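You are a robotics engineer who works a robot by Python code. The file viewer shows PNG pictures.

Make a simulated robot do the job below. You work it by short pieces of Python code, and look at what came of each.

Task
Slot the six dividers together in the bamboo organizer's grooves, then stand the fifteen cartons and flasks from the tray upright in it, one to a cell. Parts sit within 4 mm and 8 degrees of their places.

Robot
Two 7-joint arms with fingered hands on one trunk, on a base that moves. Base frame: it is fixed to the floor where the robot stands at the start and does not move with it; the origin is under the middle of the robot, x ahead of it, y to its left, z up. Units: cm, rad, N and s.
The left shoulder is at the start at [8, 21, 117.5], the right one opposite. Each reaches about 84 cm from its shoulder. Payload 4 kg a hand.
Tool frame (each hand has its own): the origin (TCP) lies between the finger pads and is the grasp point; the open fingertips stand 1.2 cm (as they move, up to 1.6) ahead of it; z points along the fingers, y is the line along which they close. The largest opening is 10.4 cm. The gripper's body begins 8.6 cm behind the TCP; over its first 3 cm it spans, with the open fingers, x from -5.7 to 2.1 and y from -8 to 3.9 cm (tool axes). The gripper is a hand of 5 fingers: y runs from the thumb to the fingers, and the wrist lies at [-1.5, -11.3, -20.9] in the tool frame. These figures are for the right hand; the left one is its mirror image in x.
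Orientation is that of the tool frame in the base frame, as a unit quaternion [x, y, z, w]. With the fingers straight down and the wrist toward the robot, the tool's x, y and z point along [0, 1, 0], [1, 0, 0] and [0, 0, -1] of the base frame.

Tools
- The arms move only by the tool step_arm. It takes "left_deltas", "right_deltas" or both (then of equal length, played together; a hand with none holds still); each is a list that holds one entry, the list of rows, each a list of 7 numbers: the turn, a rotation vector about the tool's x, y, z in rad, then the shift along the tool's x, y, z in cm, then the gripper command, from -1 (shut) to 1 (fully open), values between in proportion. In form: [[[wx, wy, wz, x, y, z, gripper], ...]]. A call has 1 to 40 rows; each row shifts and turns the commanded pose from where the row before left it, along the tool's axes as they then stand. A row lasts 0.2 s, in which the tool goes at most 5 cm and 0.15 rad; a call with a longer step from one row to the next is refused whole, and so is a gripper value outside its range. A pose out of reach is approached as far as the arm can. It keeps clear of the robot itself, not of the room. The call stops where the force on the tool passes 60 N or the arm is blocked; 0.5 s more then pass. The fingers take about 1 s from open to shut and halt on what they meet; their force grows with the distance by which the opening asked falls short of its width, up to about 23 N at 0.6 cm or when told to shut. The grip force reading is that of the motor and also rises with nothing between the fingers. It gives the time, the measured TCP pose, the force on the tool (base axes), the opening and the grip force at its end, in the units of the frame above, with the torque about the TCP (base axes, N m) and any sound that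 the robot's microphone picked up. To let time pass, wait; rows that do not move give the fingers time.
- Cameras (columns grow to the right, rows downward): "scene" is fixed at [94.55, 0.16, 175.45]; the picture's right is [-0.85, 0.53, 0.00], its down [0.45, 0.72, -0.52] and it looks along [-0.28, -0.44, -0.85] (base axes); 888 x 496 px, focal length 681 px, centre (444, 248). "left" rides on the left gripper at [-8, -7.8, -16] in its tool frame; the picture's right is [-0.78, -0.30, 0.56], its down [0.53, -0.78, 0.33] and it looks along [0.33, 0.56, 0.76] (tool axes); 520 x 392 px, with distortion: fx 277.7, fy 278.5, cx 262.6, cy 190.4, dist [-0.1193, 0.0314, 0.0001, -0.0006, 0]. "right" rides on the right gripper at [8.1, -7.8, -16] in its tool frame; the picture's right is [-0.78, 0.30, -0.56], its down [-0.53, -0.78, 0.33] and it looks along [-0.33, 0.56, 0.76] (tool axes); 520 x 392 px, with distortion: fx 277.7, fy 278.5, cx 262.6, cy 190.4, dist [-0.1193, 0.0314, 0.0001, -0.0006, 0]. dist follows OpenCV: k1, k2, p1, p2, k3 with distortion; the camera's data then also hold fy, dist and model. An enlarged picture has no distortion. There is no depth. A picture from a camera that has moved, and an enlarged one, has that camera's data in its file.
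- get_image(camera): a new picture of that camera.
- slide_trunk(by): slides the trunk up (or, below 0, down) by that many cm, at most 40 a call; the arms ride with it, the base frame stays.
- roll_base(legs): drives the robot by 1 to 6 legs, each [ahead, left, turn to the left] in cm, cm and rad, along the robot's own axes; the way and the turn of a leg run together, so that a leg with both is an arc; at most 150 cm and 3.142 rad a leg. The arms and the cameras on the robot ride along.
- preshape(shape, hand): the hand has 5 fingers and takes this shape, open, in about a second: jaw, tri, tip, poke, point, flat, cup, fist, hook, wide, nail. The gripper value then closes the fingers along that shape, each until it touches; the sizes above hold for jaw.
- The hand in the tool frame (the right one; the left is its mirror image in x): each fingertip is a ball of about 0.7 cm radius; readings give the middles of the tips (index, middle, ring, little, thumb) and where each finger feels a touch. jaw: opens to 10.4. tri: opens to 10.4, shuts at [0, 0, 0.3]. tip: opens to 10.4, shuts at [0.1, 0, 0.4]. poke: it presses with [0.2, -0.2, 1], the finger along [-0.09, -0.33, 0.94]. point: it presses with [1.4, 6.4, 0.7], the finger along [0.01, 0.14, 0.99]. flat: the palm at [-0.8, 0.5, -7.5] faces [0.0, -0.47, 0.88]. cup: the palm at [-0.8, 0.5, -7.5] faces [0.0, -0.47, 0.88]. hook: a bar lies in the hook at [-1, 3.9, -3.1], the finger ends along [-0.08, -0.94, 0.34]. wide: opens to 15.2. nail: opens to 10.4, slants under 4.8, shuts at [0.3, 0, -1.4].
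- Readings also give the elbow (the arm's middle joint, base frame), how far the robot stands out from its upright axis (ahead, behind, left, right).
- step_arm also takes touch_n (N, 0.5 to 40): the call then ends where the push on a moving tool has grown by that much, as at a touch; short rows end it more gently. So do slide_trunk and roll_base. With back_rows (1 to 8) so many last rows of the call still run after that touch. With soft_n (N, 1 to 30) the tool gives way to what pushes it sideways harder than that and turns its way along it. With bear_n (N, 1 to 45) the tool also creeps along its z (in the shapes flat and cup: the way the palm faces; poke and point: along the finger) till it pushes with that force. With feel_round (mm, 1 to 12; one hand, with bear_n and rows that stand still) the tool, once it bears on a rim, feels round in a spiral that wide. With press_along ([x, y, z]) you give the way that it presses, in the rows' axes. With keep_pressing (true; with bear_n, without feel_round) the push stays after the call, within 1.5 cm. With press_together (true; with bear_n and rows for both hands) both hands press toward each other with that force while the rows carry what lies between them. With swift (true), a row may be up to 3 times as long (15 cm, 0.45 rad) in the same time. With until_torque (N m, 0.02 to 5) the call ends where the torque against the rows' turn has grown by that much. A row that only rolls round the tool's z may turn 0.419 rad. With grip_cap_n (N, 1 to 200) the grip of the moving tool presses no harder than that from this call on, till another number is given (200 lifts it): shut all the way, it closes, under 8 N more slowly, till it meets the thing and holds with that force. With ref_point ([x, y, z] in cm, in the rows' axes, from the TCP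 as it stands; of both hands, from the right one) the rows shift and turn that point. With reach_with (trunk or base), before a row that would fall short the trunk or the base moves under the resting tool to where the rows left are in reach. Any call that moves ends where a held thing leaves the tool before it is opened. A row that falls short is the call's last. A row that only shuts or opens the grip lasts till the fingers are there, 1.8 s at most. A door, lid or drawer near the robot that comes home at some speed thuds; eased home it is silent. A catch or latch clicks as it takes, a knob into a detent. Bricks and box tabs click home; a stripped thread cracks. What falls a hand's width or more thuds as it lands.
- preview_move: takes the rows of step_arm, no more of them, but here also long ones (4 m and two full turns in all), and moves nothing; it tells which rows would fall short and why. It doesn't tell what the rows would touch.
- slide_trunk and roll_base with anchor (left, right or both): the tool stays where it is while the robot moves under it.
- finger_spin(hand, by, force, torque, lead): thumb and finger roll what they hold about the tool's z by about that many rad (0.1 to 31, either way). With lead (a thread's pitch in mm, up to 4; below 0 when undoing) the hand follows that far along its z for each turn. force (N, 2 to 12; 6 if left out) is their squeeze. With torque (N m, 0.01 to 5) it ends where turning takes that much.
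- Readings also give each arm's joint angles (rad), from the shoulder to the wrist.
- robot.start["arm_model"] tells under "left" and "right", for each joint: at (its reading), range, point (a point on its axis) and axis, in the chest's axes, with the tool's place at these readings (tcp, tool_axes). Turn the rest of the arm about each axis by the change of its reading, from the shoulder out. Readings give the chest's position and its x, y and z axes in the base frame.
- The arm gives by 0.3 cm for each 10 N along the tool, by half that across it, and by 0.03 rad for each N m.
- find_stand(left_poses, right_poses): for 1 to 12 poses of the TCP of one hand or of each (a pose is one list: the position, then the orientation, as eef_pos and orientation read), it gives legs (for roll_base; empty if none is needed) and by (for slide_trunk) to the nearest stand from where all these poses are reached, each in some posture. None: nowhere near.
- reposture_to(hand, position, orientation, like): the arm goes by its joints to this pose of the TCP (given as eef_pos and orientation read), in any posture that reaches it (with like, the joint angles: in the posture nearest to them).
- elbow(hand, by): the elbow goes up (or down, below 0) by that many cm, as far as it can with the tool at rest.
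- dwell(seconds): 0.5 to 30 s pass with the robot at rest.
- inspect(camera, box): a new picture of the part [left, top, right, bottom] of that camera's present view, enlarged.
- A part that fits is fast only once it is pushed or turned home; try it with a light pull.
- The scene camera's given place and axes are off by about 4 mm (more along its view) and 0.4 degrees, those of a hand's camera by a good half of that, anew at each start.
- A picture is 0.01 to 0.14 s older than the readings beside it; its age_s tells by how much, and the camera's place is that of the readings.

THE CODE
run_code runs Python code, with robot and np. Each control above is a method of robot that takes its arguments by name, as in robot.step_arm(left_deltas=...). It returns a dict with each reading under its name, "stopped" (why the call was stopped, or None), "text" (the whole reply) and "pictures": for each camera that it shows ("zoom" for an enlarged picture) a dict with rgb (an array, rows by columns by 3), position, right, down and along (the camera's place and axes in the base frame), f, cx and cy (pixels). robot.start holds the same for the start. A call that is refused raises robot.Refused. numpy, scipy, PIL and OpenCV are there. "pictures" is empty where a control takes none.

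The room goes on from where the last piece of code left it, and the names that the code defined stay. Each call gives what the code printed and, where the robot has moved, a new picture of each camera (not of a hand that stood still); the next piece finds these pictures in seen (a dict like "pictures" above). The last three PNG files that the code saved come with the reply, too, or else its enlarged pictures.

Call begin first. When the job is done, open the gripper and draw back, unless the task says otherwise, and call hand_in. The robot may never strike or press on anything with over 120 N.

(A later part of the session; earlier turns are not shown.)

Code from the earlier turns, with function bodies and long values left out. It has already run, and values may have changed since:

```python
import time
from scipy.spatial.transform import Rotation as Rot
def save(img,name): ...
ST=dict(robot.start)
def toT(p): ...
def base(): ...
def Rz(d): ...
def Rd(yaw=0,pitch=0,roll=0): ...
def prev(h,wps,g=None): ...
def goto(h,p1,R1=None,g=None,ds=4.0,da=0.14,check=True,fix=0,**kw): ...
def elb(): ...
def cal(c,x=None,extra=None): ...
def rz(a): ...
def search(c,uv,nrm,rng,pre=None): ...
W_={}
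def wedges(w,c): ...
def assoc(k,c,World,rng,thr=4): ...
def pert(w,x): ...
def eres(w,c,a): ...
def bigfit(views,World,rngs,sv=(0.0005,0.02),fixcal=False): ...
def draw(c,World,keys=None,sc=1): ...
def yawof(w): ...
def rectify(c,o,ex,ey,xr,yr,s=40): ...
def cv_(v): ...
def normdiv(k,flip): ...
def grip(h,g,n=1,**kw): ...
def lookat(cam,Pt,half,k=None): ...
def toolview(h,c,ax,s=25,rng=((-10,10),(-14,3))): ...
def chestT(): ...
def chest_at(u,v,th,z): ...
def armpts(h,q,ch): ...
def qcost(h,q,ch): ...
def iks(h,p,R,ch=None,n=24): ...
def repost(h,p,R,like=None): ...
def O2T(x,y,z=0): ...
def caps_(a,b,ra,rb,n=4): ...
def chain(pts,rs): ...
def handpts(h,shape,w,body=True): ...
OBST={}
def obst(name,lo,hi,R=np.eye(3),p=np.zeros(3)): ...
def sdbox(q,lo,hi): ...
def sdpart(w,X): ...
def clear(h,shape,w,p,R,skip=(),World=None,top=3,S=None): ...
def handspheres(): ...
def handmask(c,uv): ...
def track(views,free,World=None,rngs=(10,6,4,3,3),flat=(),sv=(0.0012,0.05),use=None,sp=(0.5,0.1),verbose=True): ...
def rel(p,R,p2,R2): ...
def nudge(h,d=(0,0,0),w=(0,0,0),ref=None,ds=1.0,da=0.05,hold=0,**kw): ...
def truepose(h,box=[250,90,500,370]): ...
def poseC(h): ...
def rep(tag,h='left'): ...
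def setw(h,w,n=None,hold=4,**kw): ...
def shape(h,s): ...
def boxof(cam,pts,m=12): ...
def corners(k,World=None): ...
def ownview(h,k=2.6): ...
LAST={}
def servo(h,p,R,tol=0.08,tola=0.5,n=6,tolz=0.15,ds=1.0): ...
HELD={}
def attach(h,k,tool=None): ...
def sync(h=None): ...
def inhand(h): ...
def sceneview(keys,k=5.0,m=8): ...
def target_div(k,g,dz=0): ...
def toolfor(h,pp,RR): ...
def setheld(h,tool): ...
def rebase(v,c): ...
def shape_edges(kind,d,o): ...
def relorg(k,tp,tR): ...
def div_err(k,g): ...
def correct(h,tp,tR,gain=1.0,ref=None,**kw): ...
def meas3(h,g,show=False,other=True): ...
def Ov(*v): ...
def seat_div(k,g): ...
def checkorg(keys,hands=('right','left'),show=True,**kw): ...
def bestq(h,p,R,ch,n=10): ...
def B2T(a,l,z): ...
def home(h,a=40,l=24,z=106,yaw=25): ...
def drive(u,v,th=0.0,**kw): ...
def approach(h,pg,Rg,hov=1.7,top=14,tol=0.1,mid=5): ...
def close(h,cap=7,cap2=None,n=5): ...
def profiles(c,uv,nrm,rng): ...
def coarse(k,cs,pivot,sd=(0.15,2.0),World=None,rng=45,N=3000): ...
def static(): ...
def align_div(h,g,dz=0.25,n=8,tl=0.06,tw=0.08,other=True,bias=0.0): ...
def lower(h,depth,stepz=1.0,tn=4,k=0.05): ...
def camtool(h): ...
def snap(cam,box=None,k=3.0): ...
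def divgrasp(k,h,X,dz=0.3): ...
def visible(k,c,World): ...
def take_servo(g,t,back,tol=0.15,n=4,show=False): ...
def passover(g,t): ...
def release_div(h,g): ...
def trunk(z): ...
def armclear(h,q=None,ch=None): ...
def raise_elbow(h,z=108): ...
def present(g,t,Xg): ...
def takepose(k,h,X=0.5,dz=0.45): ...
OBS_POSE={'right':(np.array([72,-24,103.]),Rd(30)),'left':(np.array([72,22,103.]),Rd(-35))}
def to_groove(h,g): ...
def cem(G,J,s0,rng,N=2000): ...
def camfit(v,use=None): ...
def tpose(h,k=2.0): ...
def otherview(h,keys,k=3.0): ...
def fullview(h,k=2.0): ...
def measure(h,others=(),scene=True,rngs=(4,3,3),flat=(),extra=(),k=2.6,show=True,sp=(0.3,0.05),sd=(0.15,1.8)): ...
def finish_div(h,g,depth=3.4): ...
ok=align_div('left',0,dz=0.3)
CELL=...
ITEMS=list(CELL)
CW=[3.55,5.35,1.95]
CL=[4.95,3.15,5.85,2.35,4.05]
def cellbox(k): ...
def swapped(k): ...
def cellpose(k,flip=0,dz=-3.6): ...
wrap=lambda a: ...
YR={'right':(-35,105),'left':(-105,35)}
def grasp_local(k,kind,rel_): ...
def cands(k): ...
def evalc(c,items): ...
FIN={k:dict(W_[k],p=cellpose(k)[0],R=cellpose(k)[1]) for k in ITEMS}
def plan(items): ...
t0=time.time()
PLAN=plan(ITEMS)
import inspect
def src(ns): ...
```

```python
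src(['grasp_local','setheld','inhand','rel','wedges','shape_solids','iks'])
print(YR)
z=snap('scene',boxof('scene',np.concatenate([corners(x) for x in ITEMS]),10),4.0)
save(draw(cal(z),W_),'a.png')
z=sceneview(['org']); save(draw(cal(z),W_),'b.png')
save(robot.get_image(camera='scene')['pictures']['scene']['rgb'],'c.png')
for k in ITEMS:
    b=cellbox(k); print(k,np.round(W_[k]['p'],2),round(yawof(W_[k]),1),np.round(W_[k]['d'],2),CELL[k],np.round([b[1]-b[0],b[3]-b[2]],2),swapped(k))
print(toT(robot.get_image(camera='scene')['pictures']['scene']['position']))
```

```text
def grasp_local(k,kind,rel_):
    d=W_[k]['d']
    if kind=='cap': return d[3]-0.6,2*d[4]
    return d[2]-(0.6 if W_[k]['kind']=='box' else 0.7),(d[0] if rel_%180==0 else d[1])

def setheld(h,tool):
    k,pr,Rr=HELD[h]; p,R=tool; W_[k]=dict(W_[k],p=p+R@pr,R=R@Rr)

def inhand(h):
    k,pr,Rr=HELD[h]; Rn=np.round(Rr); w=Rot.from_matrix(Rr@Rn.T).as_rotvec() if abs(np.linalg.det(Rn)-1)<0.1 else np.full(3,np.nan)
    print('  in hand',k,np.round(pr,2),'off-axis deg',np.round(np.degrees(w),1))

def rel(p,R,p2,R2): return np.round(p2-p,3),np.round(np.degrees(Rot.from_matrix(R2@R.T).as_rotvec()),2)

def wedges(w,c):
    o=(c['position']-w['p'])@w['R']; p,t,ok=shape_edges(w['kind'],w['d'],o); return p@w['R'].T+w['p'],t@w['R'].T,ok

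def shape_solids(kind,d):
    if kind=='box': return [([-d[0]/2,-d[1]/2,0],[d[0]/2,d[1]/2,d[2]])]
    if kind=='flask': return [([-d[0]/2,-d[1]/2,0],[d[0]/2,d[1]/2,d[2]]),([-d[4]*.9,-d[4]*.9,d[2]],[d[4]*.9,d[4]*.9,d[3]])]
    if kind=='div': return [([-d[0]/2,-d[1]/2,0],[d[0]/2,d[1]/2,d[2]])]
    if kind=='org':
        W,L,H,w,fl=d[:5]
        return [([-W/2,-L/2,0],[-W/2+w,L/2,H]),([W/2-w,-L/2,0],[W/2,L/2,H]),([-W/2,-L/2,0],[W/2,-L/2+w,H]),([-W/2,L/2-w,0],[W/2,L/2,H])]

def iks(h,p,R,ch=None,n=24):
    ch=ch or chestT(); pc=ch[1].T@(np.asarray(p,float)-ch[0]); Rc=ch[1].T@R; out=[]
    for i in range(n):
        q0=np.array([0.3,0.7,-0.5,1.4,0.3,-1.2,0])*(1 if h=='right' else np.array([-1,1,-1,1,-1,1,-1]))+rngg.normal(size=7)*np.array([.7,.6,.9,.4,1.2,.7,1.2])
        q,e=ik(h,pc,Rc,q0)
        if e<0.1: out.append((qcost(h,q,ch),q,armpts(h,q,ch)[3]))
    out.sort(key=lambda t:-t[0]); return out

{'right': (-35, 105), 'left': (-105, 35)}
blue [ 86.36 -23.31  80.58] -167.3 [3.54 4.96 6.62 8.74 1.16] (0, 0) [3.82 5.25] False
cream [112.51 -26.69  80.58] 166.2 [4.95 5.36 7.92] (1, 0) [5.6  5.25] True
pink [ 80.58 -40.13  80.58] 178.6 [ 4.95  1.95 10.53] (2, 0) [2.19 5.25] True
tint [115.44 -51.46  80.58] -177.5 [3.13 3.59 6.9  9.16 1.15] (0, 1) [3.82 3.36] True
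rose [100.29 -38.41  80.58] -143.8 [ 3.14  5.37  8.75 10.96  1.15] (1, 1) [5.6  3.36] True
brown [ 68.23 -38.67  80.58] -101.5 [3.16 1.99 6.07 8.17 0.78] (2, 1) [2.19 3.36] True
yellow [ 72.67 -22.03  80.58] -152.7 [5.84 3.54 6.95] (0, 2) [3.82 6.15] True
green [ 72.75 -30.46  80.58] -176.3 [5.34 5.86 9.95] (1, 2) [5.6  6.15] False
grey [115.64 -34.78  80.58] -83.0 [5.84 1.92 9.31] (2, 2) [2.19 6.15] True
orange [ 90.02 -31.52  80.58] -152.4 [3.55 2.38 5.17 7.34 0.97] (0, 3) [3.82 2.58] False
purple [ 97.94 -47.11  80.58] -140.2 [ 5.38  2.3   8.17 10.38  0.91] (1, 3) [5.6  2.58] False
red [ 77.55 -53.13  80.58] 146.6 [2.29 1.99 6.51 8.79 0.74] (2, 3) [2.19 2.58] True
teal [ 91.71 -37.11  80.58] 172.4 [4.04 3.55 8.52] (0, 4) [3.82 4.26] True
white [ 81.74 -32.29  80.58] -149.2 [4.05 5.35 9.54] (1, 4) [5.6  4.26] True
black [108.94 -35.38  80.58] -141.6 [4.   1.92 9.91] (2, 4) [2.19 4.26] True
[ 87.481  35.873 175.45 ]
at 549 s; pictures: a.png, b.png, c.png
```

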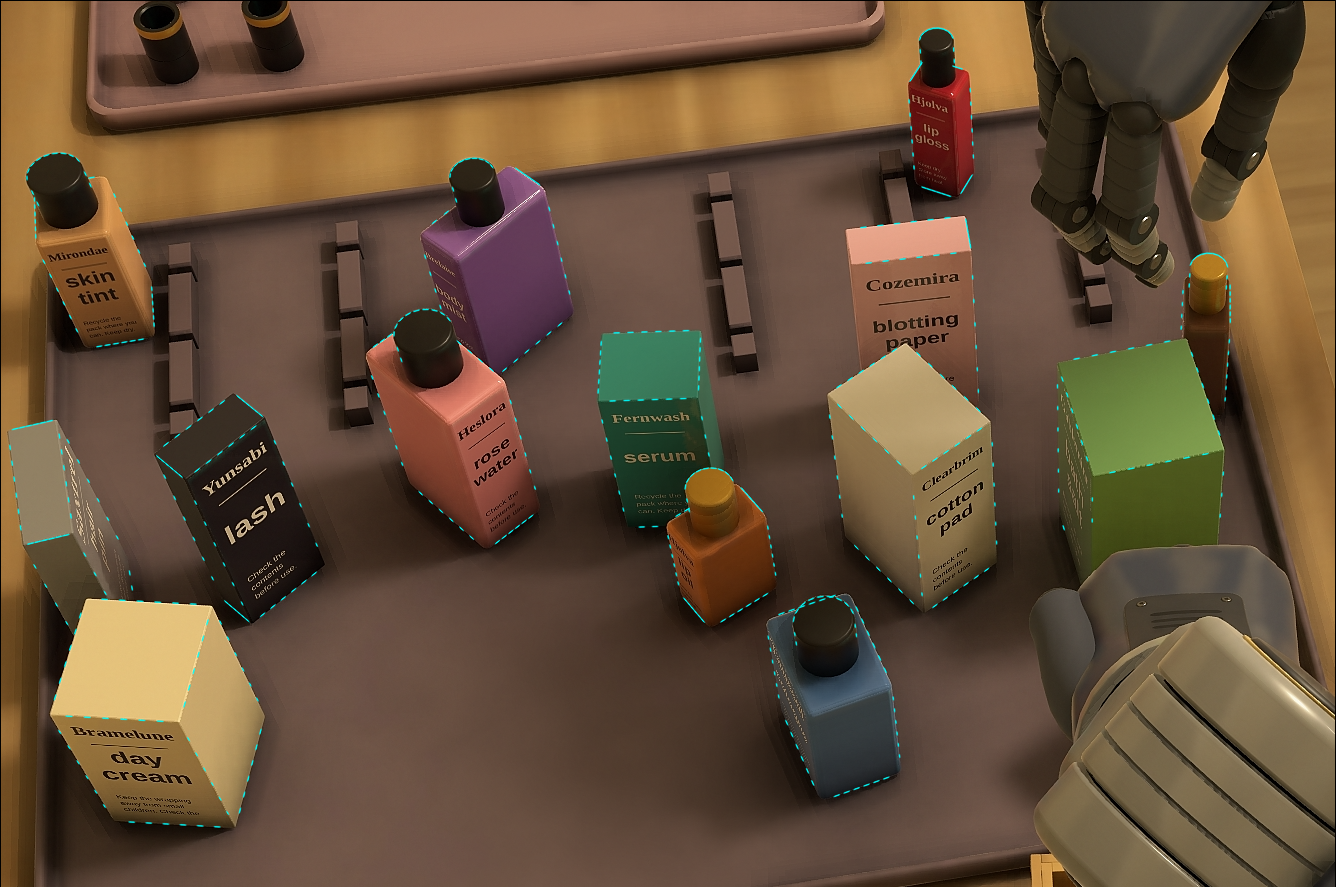

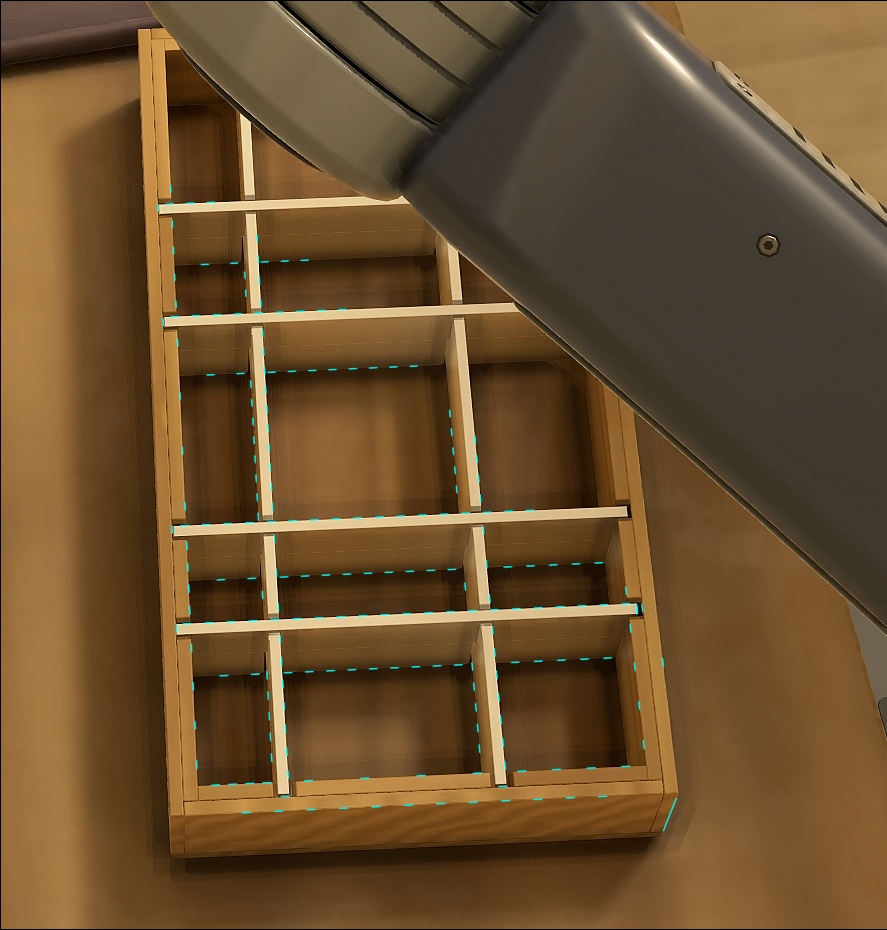

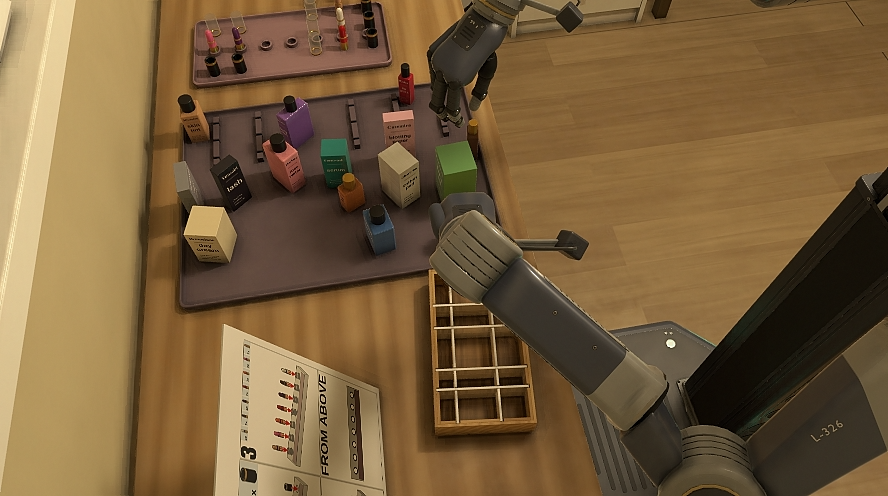

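```python
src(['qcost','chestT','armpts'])
import time
PL={c['k']:c for c in PLAN}
for c in PLAN: c.setdefault('dx',0.0)
def gpose(c,up=0):
    R=Rd(yawof(W_[c['k']])+c['r'],2); return W_[c['k']]['p']+[0,0,c['z']+up]+c['dx']*R[:,0],R
def standfor(c,ths=None,zs=(122.5,129.5),offs=(-15,0,15,30),u=33.5,top=4):
    h=c['h']; s=1 if h=='right' else -1; p,R=gpose(c); wr=p+R@[0,-11.3,-20.9]; out=[]
    ths=ths if ths is not None else ((0,20,40) if wr[0]>88 else (0,))
    for th in ths:
        for z in zs:
            for o in offs:
                sh=Rz(s*th)@[8,-s*21,0]; uu=u if wr[0]>75 else 30
                v=wr[1]-s*o-sh[1]+s*5
                ch=chest_at(uu,v,s*th,z); a=bestq(h,p,R,ch,5)
                if a[1] is None: continue
                b=bestq(h,p+[0,0,13],R,ch,4)
                if b[1] is None: continue
                out.append((round(min(a[0],b[0]),2),uu,round(v,0),s*th,z,np.round(a[2]),armclear(h,a[1],ch),np.round(a[1],2)))
    out.sort(key=lambda t:-t[0])
    for o in out[:top]: print('  ',*o)
    return out
t0=time.time()
for k in ['tint','blue','cream']:
    print(k); standfor(PL[k]); print(time.time()-t0)
```

```text
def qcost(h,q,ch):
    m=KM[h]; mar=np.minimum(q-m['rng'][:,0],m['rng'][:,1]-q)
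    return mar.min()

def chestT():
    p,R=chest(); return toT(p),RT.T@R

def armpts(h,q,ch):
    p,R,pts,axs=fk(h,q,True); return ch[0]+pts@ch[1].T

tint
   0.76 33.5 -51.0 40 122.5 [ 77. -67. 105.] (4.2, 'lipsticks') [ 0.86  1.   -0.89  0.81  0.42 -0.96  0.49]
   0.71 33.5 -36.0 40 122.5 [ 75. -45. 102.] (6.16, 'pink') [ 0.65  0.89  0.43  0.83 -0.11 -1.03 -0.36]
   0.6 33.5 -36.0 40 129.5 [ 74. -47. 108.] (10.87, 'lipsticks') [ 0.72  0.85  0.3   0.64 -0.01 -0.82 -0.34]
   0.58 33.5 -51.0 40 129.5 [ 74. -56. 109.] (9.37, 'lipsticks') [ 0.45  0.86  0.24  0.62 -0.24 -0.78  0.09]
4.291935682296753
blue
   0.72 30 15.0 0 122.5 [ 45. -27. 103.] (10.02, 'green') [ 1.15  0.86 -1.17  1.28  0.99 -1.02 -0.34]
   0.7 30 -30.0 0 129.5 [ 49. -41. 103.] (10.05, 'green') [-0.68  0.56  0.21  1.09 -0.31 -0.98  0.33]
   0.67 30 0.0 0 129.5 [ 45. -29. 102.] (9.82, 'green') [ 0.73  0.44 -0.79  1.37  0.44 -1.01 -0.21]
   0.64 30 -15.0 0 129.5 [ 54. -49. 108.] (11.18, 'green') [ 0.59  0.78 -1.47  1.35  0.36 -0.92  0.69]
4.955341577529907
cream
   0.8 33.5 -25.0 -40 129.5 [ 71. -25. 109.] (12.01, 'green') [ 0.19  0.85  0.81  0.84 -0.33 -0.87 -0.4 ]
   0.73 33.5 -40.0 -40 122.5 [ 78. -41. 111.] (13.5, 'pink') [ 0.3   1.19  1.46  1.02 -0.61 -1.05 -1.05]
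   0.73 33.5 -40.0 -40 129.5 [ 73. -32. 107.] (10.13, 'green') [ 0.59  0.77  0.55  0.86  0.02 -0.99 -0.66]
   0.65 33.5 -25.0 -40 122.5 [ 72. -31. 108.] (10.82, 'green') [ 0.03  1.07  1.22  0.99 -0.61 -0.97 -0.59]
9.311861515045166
at 549 s; pictures: none, as the robot has not moved
```

```python
nudge('left',(0,0,6),ds=2.5); home('left'); home('right'); print(elb())
drive(30,-48,0); drive(33.5,-48,40)
c=PL['tint']; pg,Rg=gpose(c)
setw('right',c['wd']+1.4)
print(prev('right',[(pg+[0,0,14],Rg),(pg,Rg)])); print(elb(),ST['chest position'])
```

```text
left at [ 69.76  24.47 106.03] err [0.1  0.11 0.03] 0.43deg F=[-0.5 -0.5  0.2] w=1.07
right at [ 69.64 -23.87 106.05] err [ 0.06 -0.23  0.05] 0.26deg F=[-0.7 -0.9  0.1] w=1.87
{'left': array([ 41.,  37., 104.]), 'right': array([ 38., -45., 112.])}
drive None [ 30.4 -47.5] 1.1
drive None [ 33.4 -48.1] 39.6
setw right w=4.25 f=0.0 [[0.9, 2.94, 0.44], [-0.87, 2.82, 0.43], [-2.55, -0.66, -5.43], [-3.57, -0.84, -6.17], [-0.01, -3.07, 0.27]]
every row is in reach
{'left': array([ 19., -12., 104.]), 'right': array([ 69., -77., 113.])} [13.01, -57.03, 129.57]
at 562 s; pictures: scene, right, left
```

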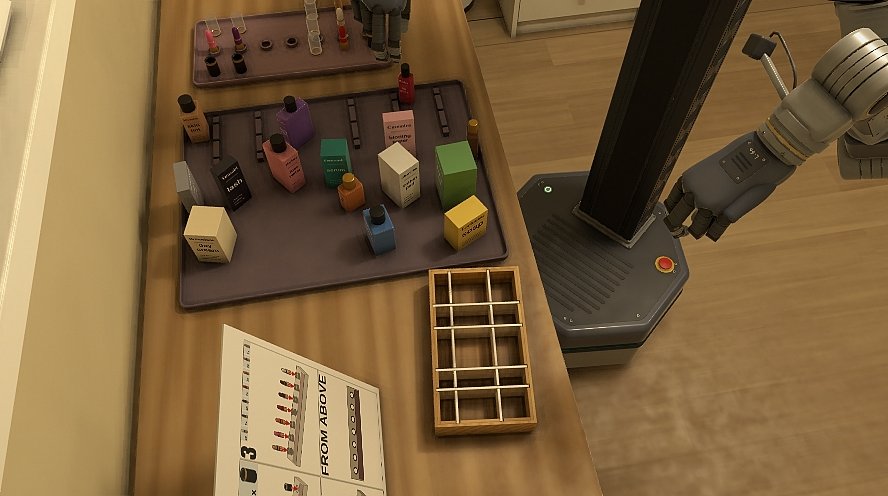

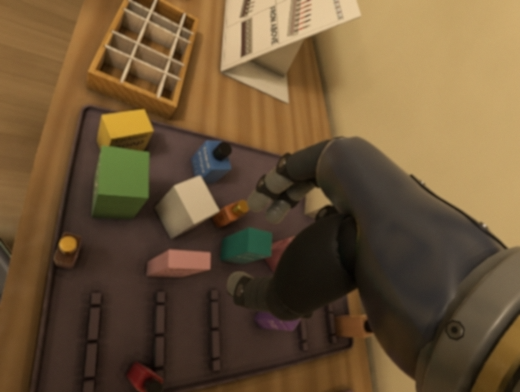

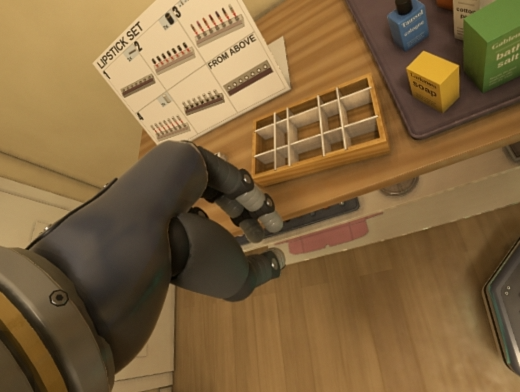

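```python
def refit(h,k,show=True):
    v,c=camfit(ownview(h,2.6)); cs=track([v,sceneview([k])],[k],rngs=(4,3,3),flat=[k],sp=(0.2,0.03)); LAST[h]=cs[0]
    if show: save(draw(cs[0],W_),'a.png'); save(draw(cs[1],W_),'b.png')
def toitem(c,top=13):
    h,k=c['h'],c['k']; pg,Rg=gpose(c)
    if abs(ST[h+'_gripper_width']-c['wd']-1.4)>0.35: setw(h,c['wd']+1.4)
    goto(h,np.r_[pg[:2],max(pg[2]+top,99)],Rg,ds=3,da=0.1); print(elb(),armclear(h))
    pt,Rt=tpose(h); nudge(h,pg+[0,0,7]-pt,Rot.from_matrix(Rg@Rt.T).as_rotvec(),ds=1.5)
    refit(h,k); print(elb(),armclear(h))
toitem(c)
```

```text
right at [115.29 -51.62 100.18] err [-0.15 -0.16  0.4 ] 0.37deg F=[1.  0.4 0.4] w=4.26
{'left': array([ 19., -12., 104.]), 'right': array([ 78., -70., 117.])} (8.86, 'shelf')
  fit tint right:36/39 scene:41/44 moved [-0.    0.01  0.  ] [0.  0.  0.1] sd 0.007 0.24deg
{'left': array([ 19., -12., 104.]), 'right': array([ 77., -68., 114.])} (12.76, 'lipsticks')
at 567 s; pictures: scene, right, a.png, b.png
```

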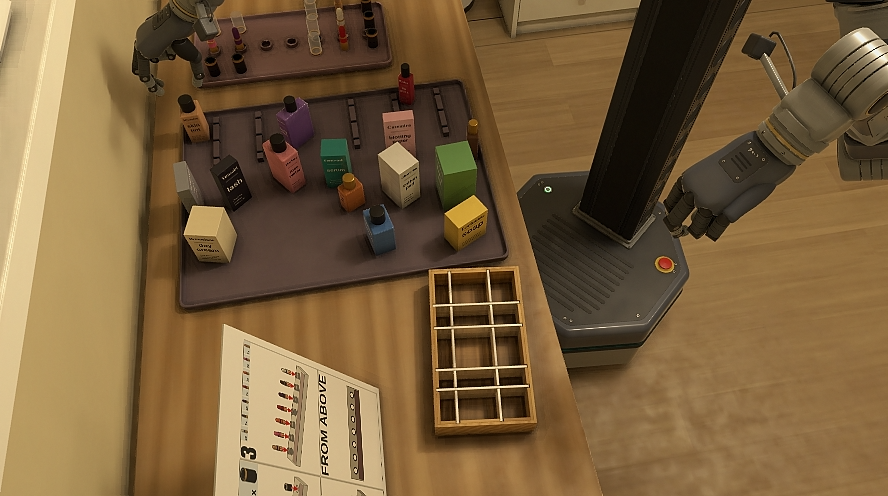

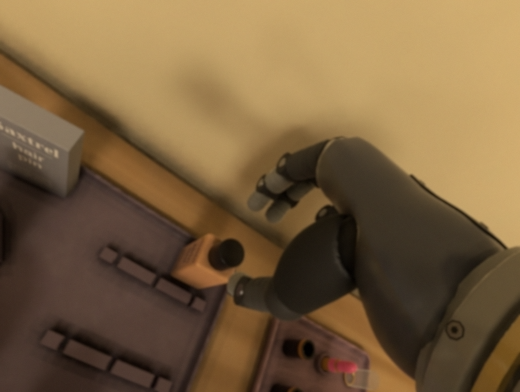

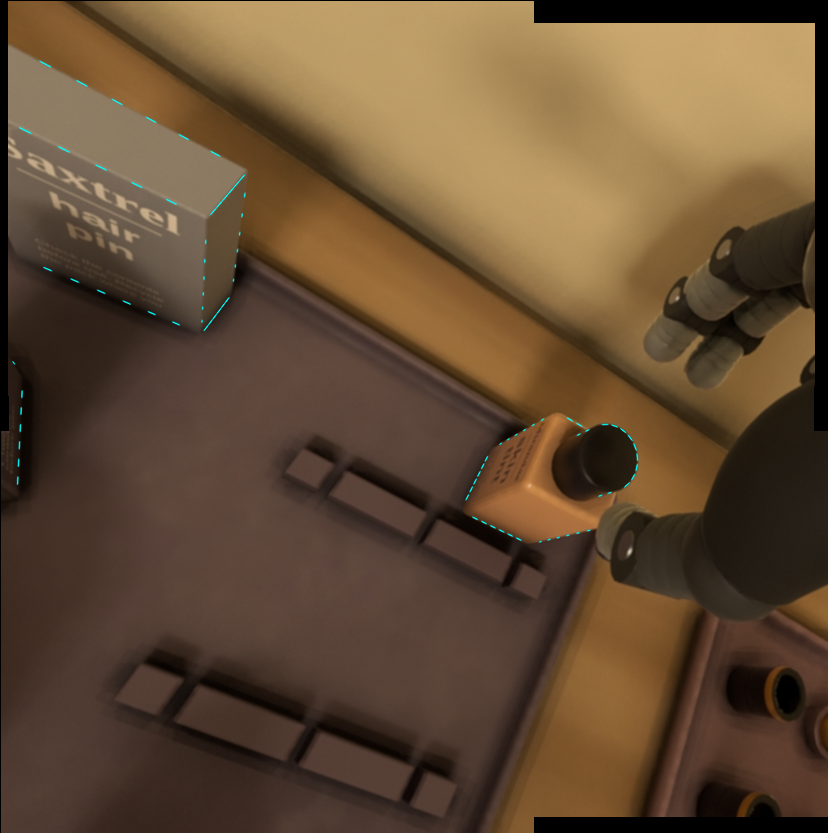

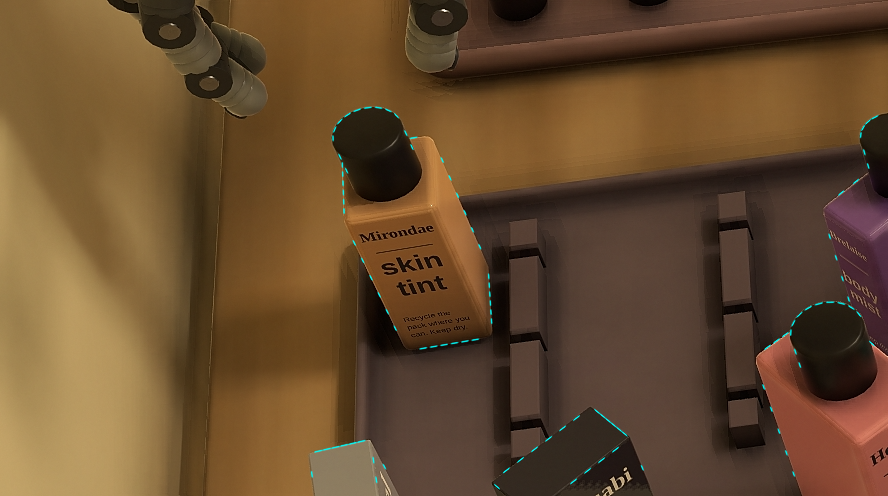

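```python
for k_,(pp,RR,lo,hi) in OBST.items(): print(k_,np.round(pp,1),lo,hi)
def grab(c,cap2=12,hov=2.2):
    h,k=c['h'],c['k']; pg,Rg=gpose(c)
    ok=servo(h,pg+[0,0,hov],Rg,tol=0.1,tola=0.7,ds=0.8)
    pt,Rt=LAST[h]['tool']; assert np.linalg.norm((pt-pg)[:2])<0.25
    r=nudge(h,(0,0,pg[2]-pt[2]),ds=0.35,hold=2,touch_n=2.5); assert not r['stopped']
    tp=tpose(h); print('at grasp',*rel(pg,Rg,*tp),ST.get(h+'_mean force'))
    if np.linalg.norm((tp[0]-pg)[:2])>0.18: nudge(h,(pg-tp[0])*0.8,ds=0.2); tp=tpose(h); print('at grasp',*rel(pg,Rg,*tp))
    w0=dict(W_[k]); close(h,6,cap2); attach(h,k,tp)
    measure(h,show=False); print('  moved by closing',*rel(w0['p'],w0['R'],W_[k]['p'],W_[k]['R']))
    r=nudge(h,(0,0,1.5),ds=0.3,hold=3); print('  F',ST.get(h+'_mean force'),ST[h+'_gripper_width'])
    measure(h); print('  lifted',*rel(w0['p'],w0['R'],W_[k]['p'],W_[k]['R']))
grab(c)
```

```text
table [0. 0. 0.] [  63.4 -120.    70. ] [126.   60.   80.4]
wall [0. 0. 0.] [ 125. -150.    0.] [140. 100. 250.]
shelf [0. 0. 0.] [102. -90. 135.] [126.  40. 190.]
stand [89.5  0.  80.3] [0. 0. 0.] [ 3. 42. 31.]
holder [0. 0. 0.] [72. 15. 80.] [84. 42. 84.]
lipsticks [0. 0. 0.] [ 72. -90.  80.] [112. -64.  95.]
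comb72 [0. 0. 0.] [ 71.5 -54.3  80.5] [ 72.5 -43.3  81.7]
comb80 [0. 0. 0.] [ 79.5 -54.3  80.5] [ 80.5 -43.3  81.7]
comb88 [0. 0. 0.] [ 87.5 -54.3  80.5] [ 88.5 -43.3  81.7]
servo right 2 err [0.04 0.   0.  ] [ 0.33 -0.28  0.23]
at grasp [ 0.115  0.016 -0.051] [ 0.3  -0.25  0.29] [-0.18, 0.16, -0.06]
closed right w=2.51 f=11.2 touch [[0.87, 1.35, 0.41], [-0.91, 1.39, 0.39], None, None, [0.01, -1.84, 0.29]] F [0.09, -0.14, 0.21]
  fit tint right:25/29 scene:36/39 moved [-0.01  0.03  0.03] [ 0.1 -0.   0. ] sd 0.021 0.27deg
  in hand tint [-0.07 -0.43  6.1 ] off-axis deg [ 2.2 -0.8 -0.6]
  moved by closing [-0.073 -0.063  0.018] [-0.5  -0.01  0.81]
  F [-0.04, -0.12, -0.85] 2.51
  fit tint right:26/30 scene:38/41 moved [-0.  0. -0.] [0.  0.  0.4] sd 0.020 0.24deg
  in hand tint [-0.06 -0.41  6.15] off-axis deg [ 2.3 -0.5 -0.6]
  lifted [-0.113 -0.132  1.538] [-0.4  -0.01  0.77]
at 575 s; pictures: scene, right, a.png, b.png
```

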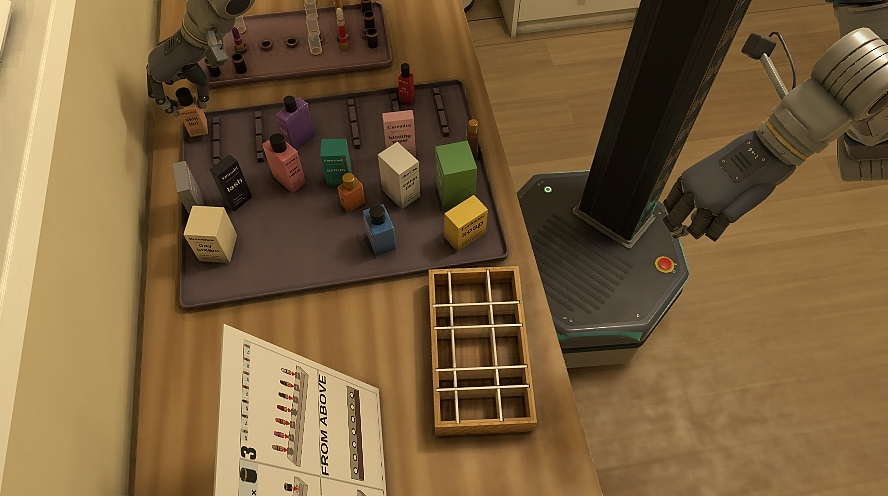

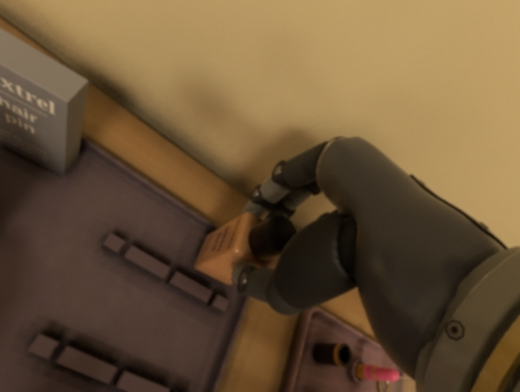

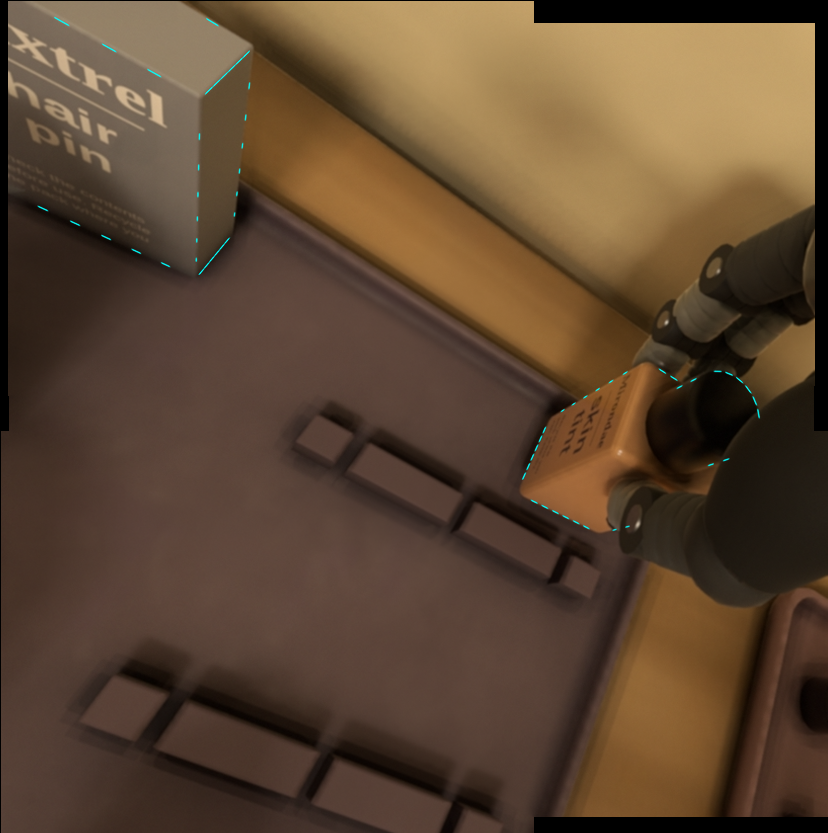

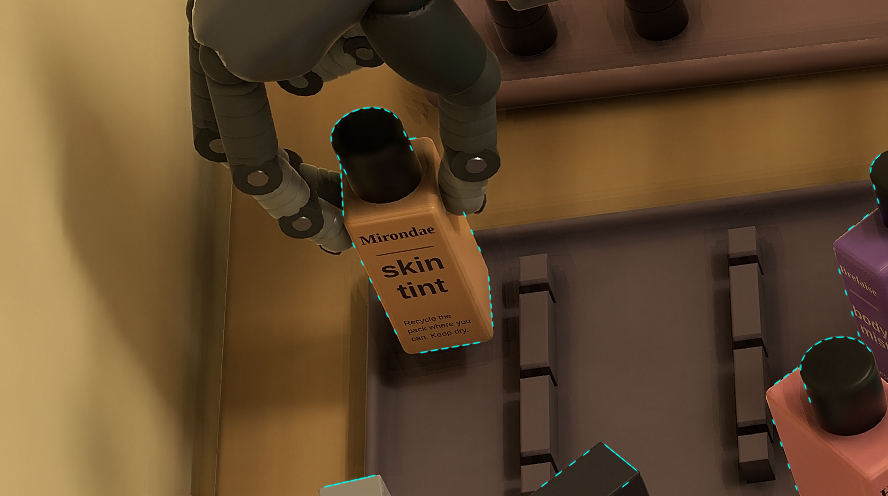

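```python
PLACED=[]
def liftout(c,z=None):
    h,k=c['h'],c['k']; sync(); z=z or 94.5
    nudge(h,(0,0,z-W_[k]['p'][2]),ds=1.5); sync()
def carryhome(c):
    h=c['h']; s=1 if h=='left' else -1
    goto(h,B2T(40,s*24,106),Rd(np.degrees(base()[1])-s*25,2),ds=2.5,da=0.08); sync()
def tostand(u=30,v=0,th=0):
    b,t=base(); t=np.degrees(t)
    if abs(t-th)>3 and abs(t)>3: drive(b[0],b[1],0)
    b,t=base()
    if abs(th)>3: drive(u,v,np.degrees(t)); drive(*base()[0],th)
    else: drive(u,v,th)
    sync()
def item_err(c,pr=True):
    k=c['k']; w=W_[k]; o=W_['org']; tp,tR=cellpose(k,c['flip'],0); e,a=relorg(k,tp,tR); d=w['d']; b=cellbox(k)
    loc=np.array([[sx*d[0]/2,sy*d[1]/2,0] for sx in(-1,1) for sy in(-1,1)])
    if e[2]<0: loc[:,2]=-e[2]
    C=(loc@w['R'].T+w['p']-o['p'])@o['R']; m=np.array([C[:,0].min()-b[0],b[1]-C[:,0].max(),C[:,1].min()-b[2],b[3]-C[:,1].max()])
    if pr: print('  ERR',k,np.round(e,2),'deg',np.round(a,1),'margins',np.round(m,2))
    return e,a,m
def measI(c,show=False,other=True,sd=(0.15,1.8)):
    h,k=c['h'],c['k']; sync()
    measure(h,others=['org'],flat=['org'],extra=[otherview(h,['org',k])] if other else [],show=show,sd=sd); return item_err(c)
def overcell(c,dz=None):
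    h,k=c['h'],c['k']; o='left' if h=='right' else 'right'
    goto(o,*OBS_POSE[o],ds=3,da=0.1)
    top=max([W_[x]['p'][2]+W_[x]['d'][3 if W_[x]['kind']=='flask' else 2] for x in PLACED]+[84.4])
    dz=dz or top-84.35+1.5
    tp,tR=cellpose(k,c['flip'],dz); p,R=toolfor(h,tp,tR)
    goto(h,np.r_[p[:2],max(p[2]+2,94.5+HELD[h][1][2])],R,ds=2.5,da=0.08); goto(h,p,R,ds=1.5); print(elb(),armclear(h),ST[h+'_joint angles'])
    return measI(c,show=True,sd=(0.2,2.5))
print(OBS_POSE)
liftout(c); carryhome(c); tostand(); overcell(c)
```

```text
{'right': (array([ 72., -29., 103.]), array([[-0.5  ,  0.866,  0.   ],
       [ 0.866,  0.5  ,  0.   ],
       [ 0.   ,  0.   , -1.   ]])), 'left': (array([ 72.,  22., 103.]), array([[ 0.574,  0.819,  0.   ],
       [ 0.819, -0.574,  0.   ],
       [ 0.   ,  0.   , -1.   ]]))}
right at [ 79.21 -40.74 105.95] err [-0.35  0.32 -0.05] 0.24deg F=[-0.3 -0.3 -0.6] w=2.52
drive None [ 33.5 -47.7] -0.6
drive None [30.  -0.1] -0.2
left at [ 72.05  21.8  102.98] err [ 0.05 -0.2  -0.02] 0.32deg F=[-0.6  0.6 -0.9] w=1.07
right at [ 69.92  -4.82 100.62] err [-0.08  0.23 -0.03] 0.23deg F=[-0.2  0.5 -0.7] w=2.52
right at [69.99 -5.11 92.  ] err [-0.01 -0.07 -0.05] 0.17deg F=[ 0.2 -1.1 -0.7] w=2.52
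{'left': array([ 42.,  36., 104.]), 'right': array([ 50., -40., 109.])} (16.58, 'green') [0.908, 0.806, -1.607, 1.726, 1.246, -1.114, -0.716]
  fit tint right:27/28 scene:7/10 left:21/28 moved [-0.    0.03  0.01] [0.4 0.1 0. ] sd 0.010 0.34deg
  fit org right:81/90 scene:86/88 left:135/144 moved [-0.  0.  0.] [ 0.  0. -0.] sd 0.003 0.02deg
  in hand tint [-0.08 -0.41  6.14] off-axis deg [ 2.5  0.  -1. ]
  ERR tint [ 0.08 -0.    1.51] deg [-0.4  0.6  0.3] margins [0.19 0.02 0.1  0.11]
at 593 s; pictures: scene, right, left, a.png, b.png, c.png
```

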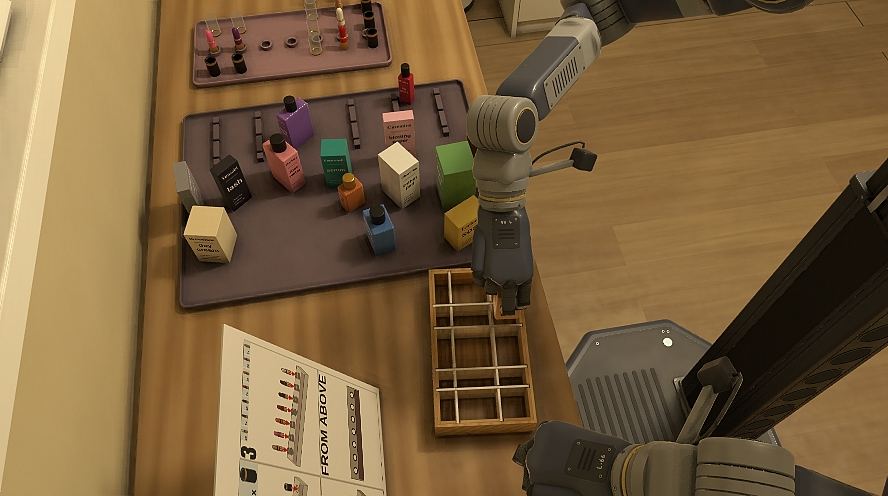

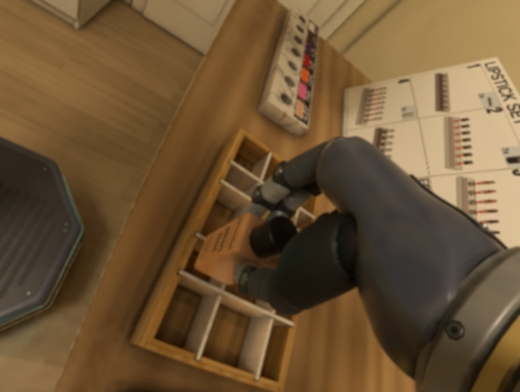

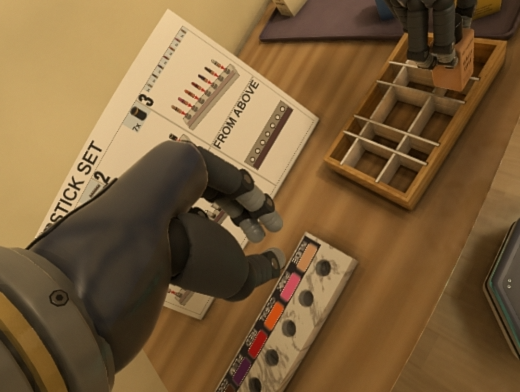

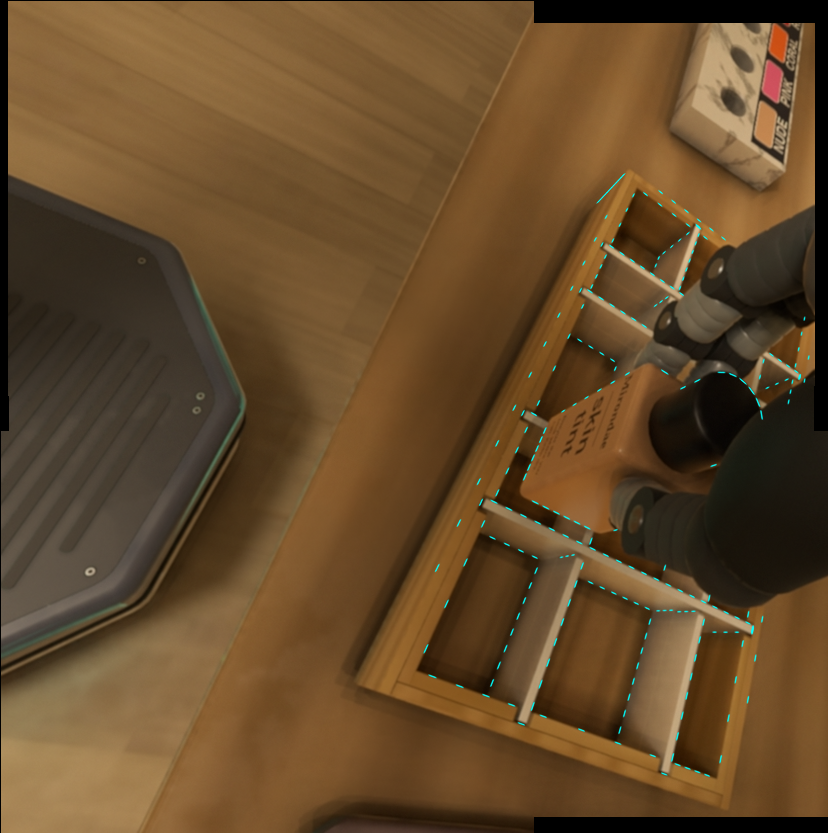

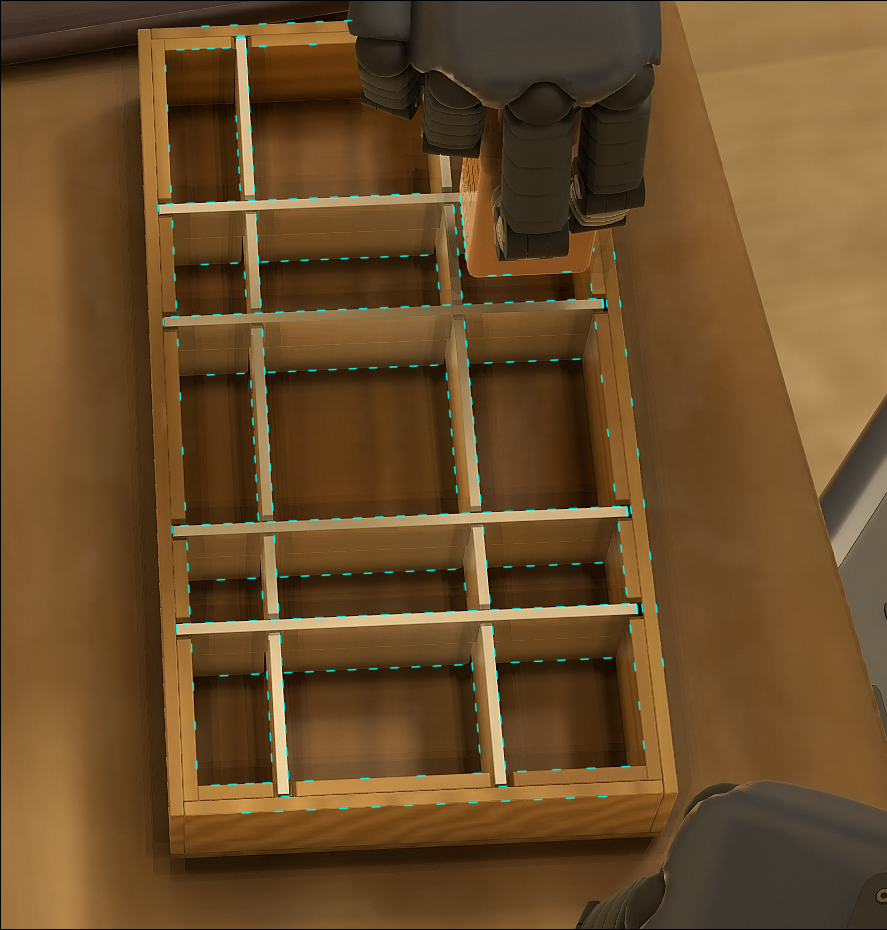

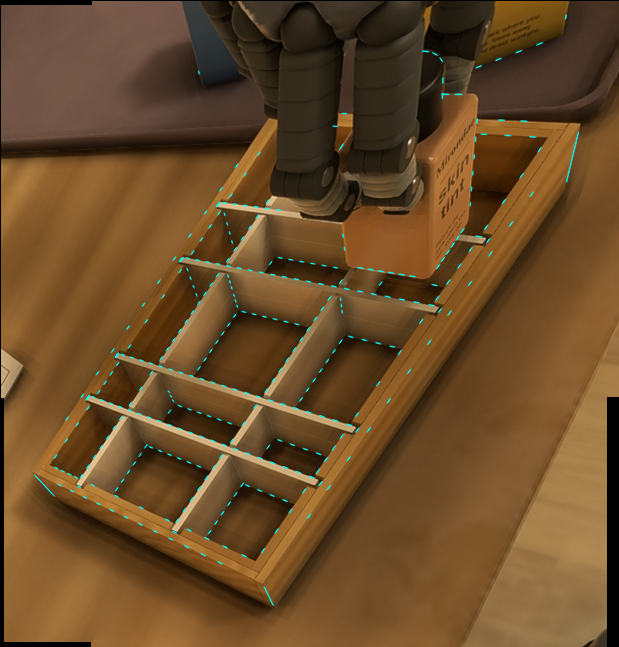

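```python
def align_item(c,dz=0.3,n=8,tol=0.06,tola=0.8,other=True,bias=(0,0),tolz=0.18):
    h,k=c['h'],c['k']; e,a,m=item_err(c,False); b=np.r_[bias,dz]
    for i in range(n+1):
        d=e-b
        if abs(d[:2]).max()<tol and abs(d[2])<tolz and abs(a[:2]).max()<tola*1.3 and abs(a[2])<tola: return True
        if i==n: return False
        big=np.linalg.norm(d)>0.4; tp,tR=cellpose(k,c['flip'],0)
        correct(h,tp+Ov(*b),tR,gain=1.0 if big else 0.65,ds=0.4); e,a,m=measI(c,other=other)
def start_item(c,depth=0.5):
    h=c['h']; e,a,m=item_err(c,False); z0=HELD[h][1][2]
    r=nudge(h,(0,0,-e[2]-depth),ds=0.14,hold=3,touch_n=2.5); print('  F',np.round(toT(ST.get(h+'_mean force',[0,0,0])),2))
    e,a,m=measI(c,show=True); return e,a,m
ok=align_item(c); print(ok)
if ok: start_item(c)
```

```text
fit tint right:22/28 scene:8/10 left:20/28 moved [0.01 0.04 0.01] [ 0.3  0.1 -0.3] sd 0.012 0.33deg
  fit org right:80/88 scene:85/87 left:130/140 moved [0. 0. 0.] [ 0.  0. -0.] sd 0.003 0.02deg
  in hand tint [-0.08 -0.4   6.14] off-axis deg [ 2.4  0.1 -0.7]
  ERR tint [0.12 0.01 0.38] deg [ 0.2  0.1 -0.4] margins [ 0.22 -0.02  0.12  0.09]
  fit tint right:20/26 scene:14/14 left:26/29 moved [-0.    0.01  0.02] [ 0.3  0.1 -0.4] sd 0.011 0.30deg
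  fit org right:74/83 scene:85/87 left:130/140 moved [0. 0. 0.] [0. 0. 0.] sd 0.003 0.02deg
  in hand tint [-0.07 -0.39  6.15] off-axis deg [ 2.3  0.2 -0.6]
  ERR tint [ 0.01 -0.02  0.3 ] deg [ 0.3  0.3 -0.1] margins [0.12 0.1  0.1  0.14]
True
  F [ 0.29 -0.34 -0.66]
  fit tint right:11/16 scene:6/7 left:16/17 moved [ 0.   -0.02  0.02] [-0.1 -0.   0.2] sd 0.020 0.41deg
  fit org right:74/82 scene:84/86 left:133/141 moved [-0. -0.  0.] [ 0.  0. -0.] sd 0.003 0.02deg
  in hand tint [-0.08 -0.39  6.1 ] off-axis deg [ 2.2  0.1 -1. ]
  ERR tint [-0.06 -0.   -0.46] deg [0.3 0.2 0.3] margins [0.05 0.16 0.1  0.11]
at 597 s; pictures: scene, right, a.png, b.png, c.png
```

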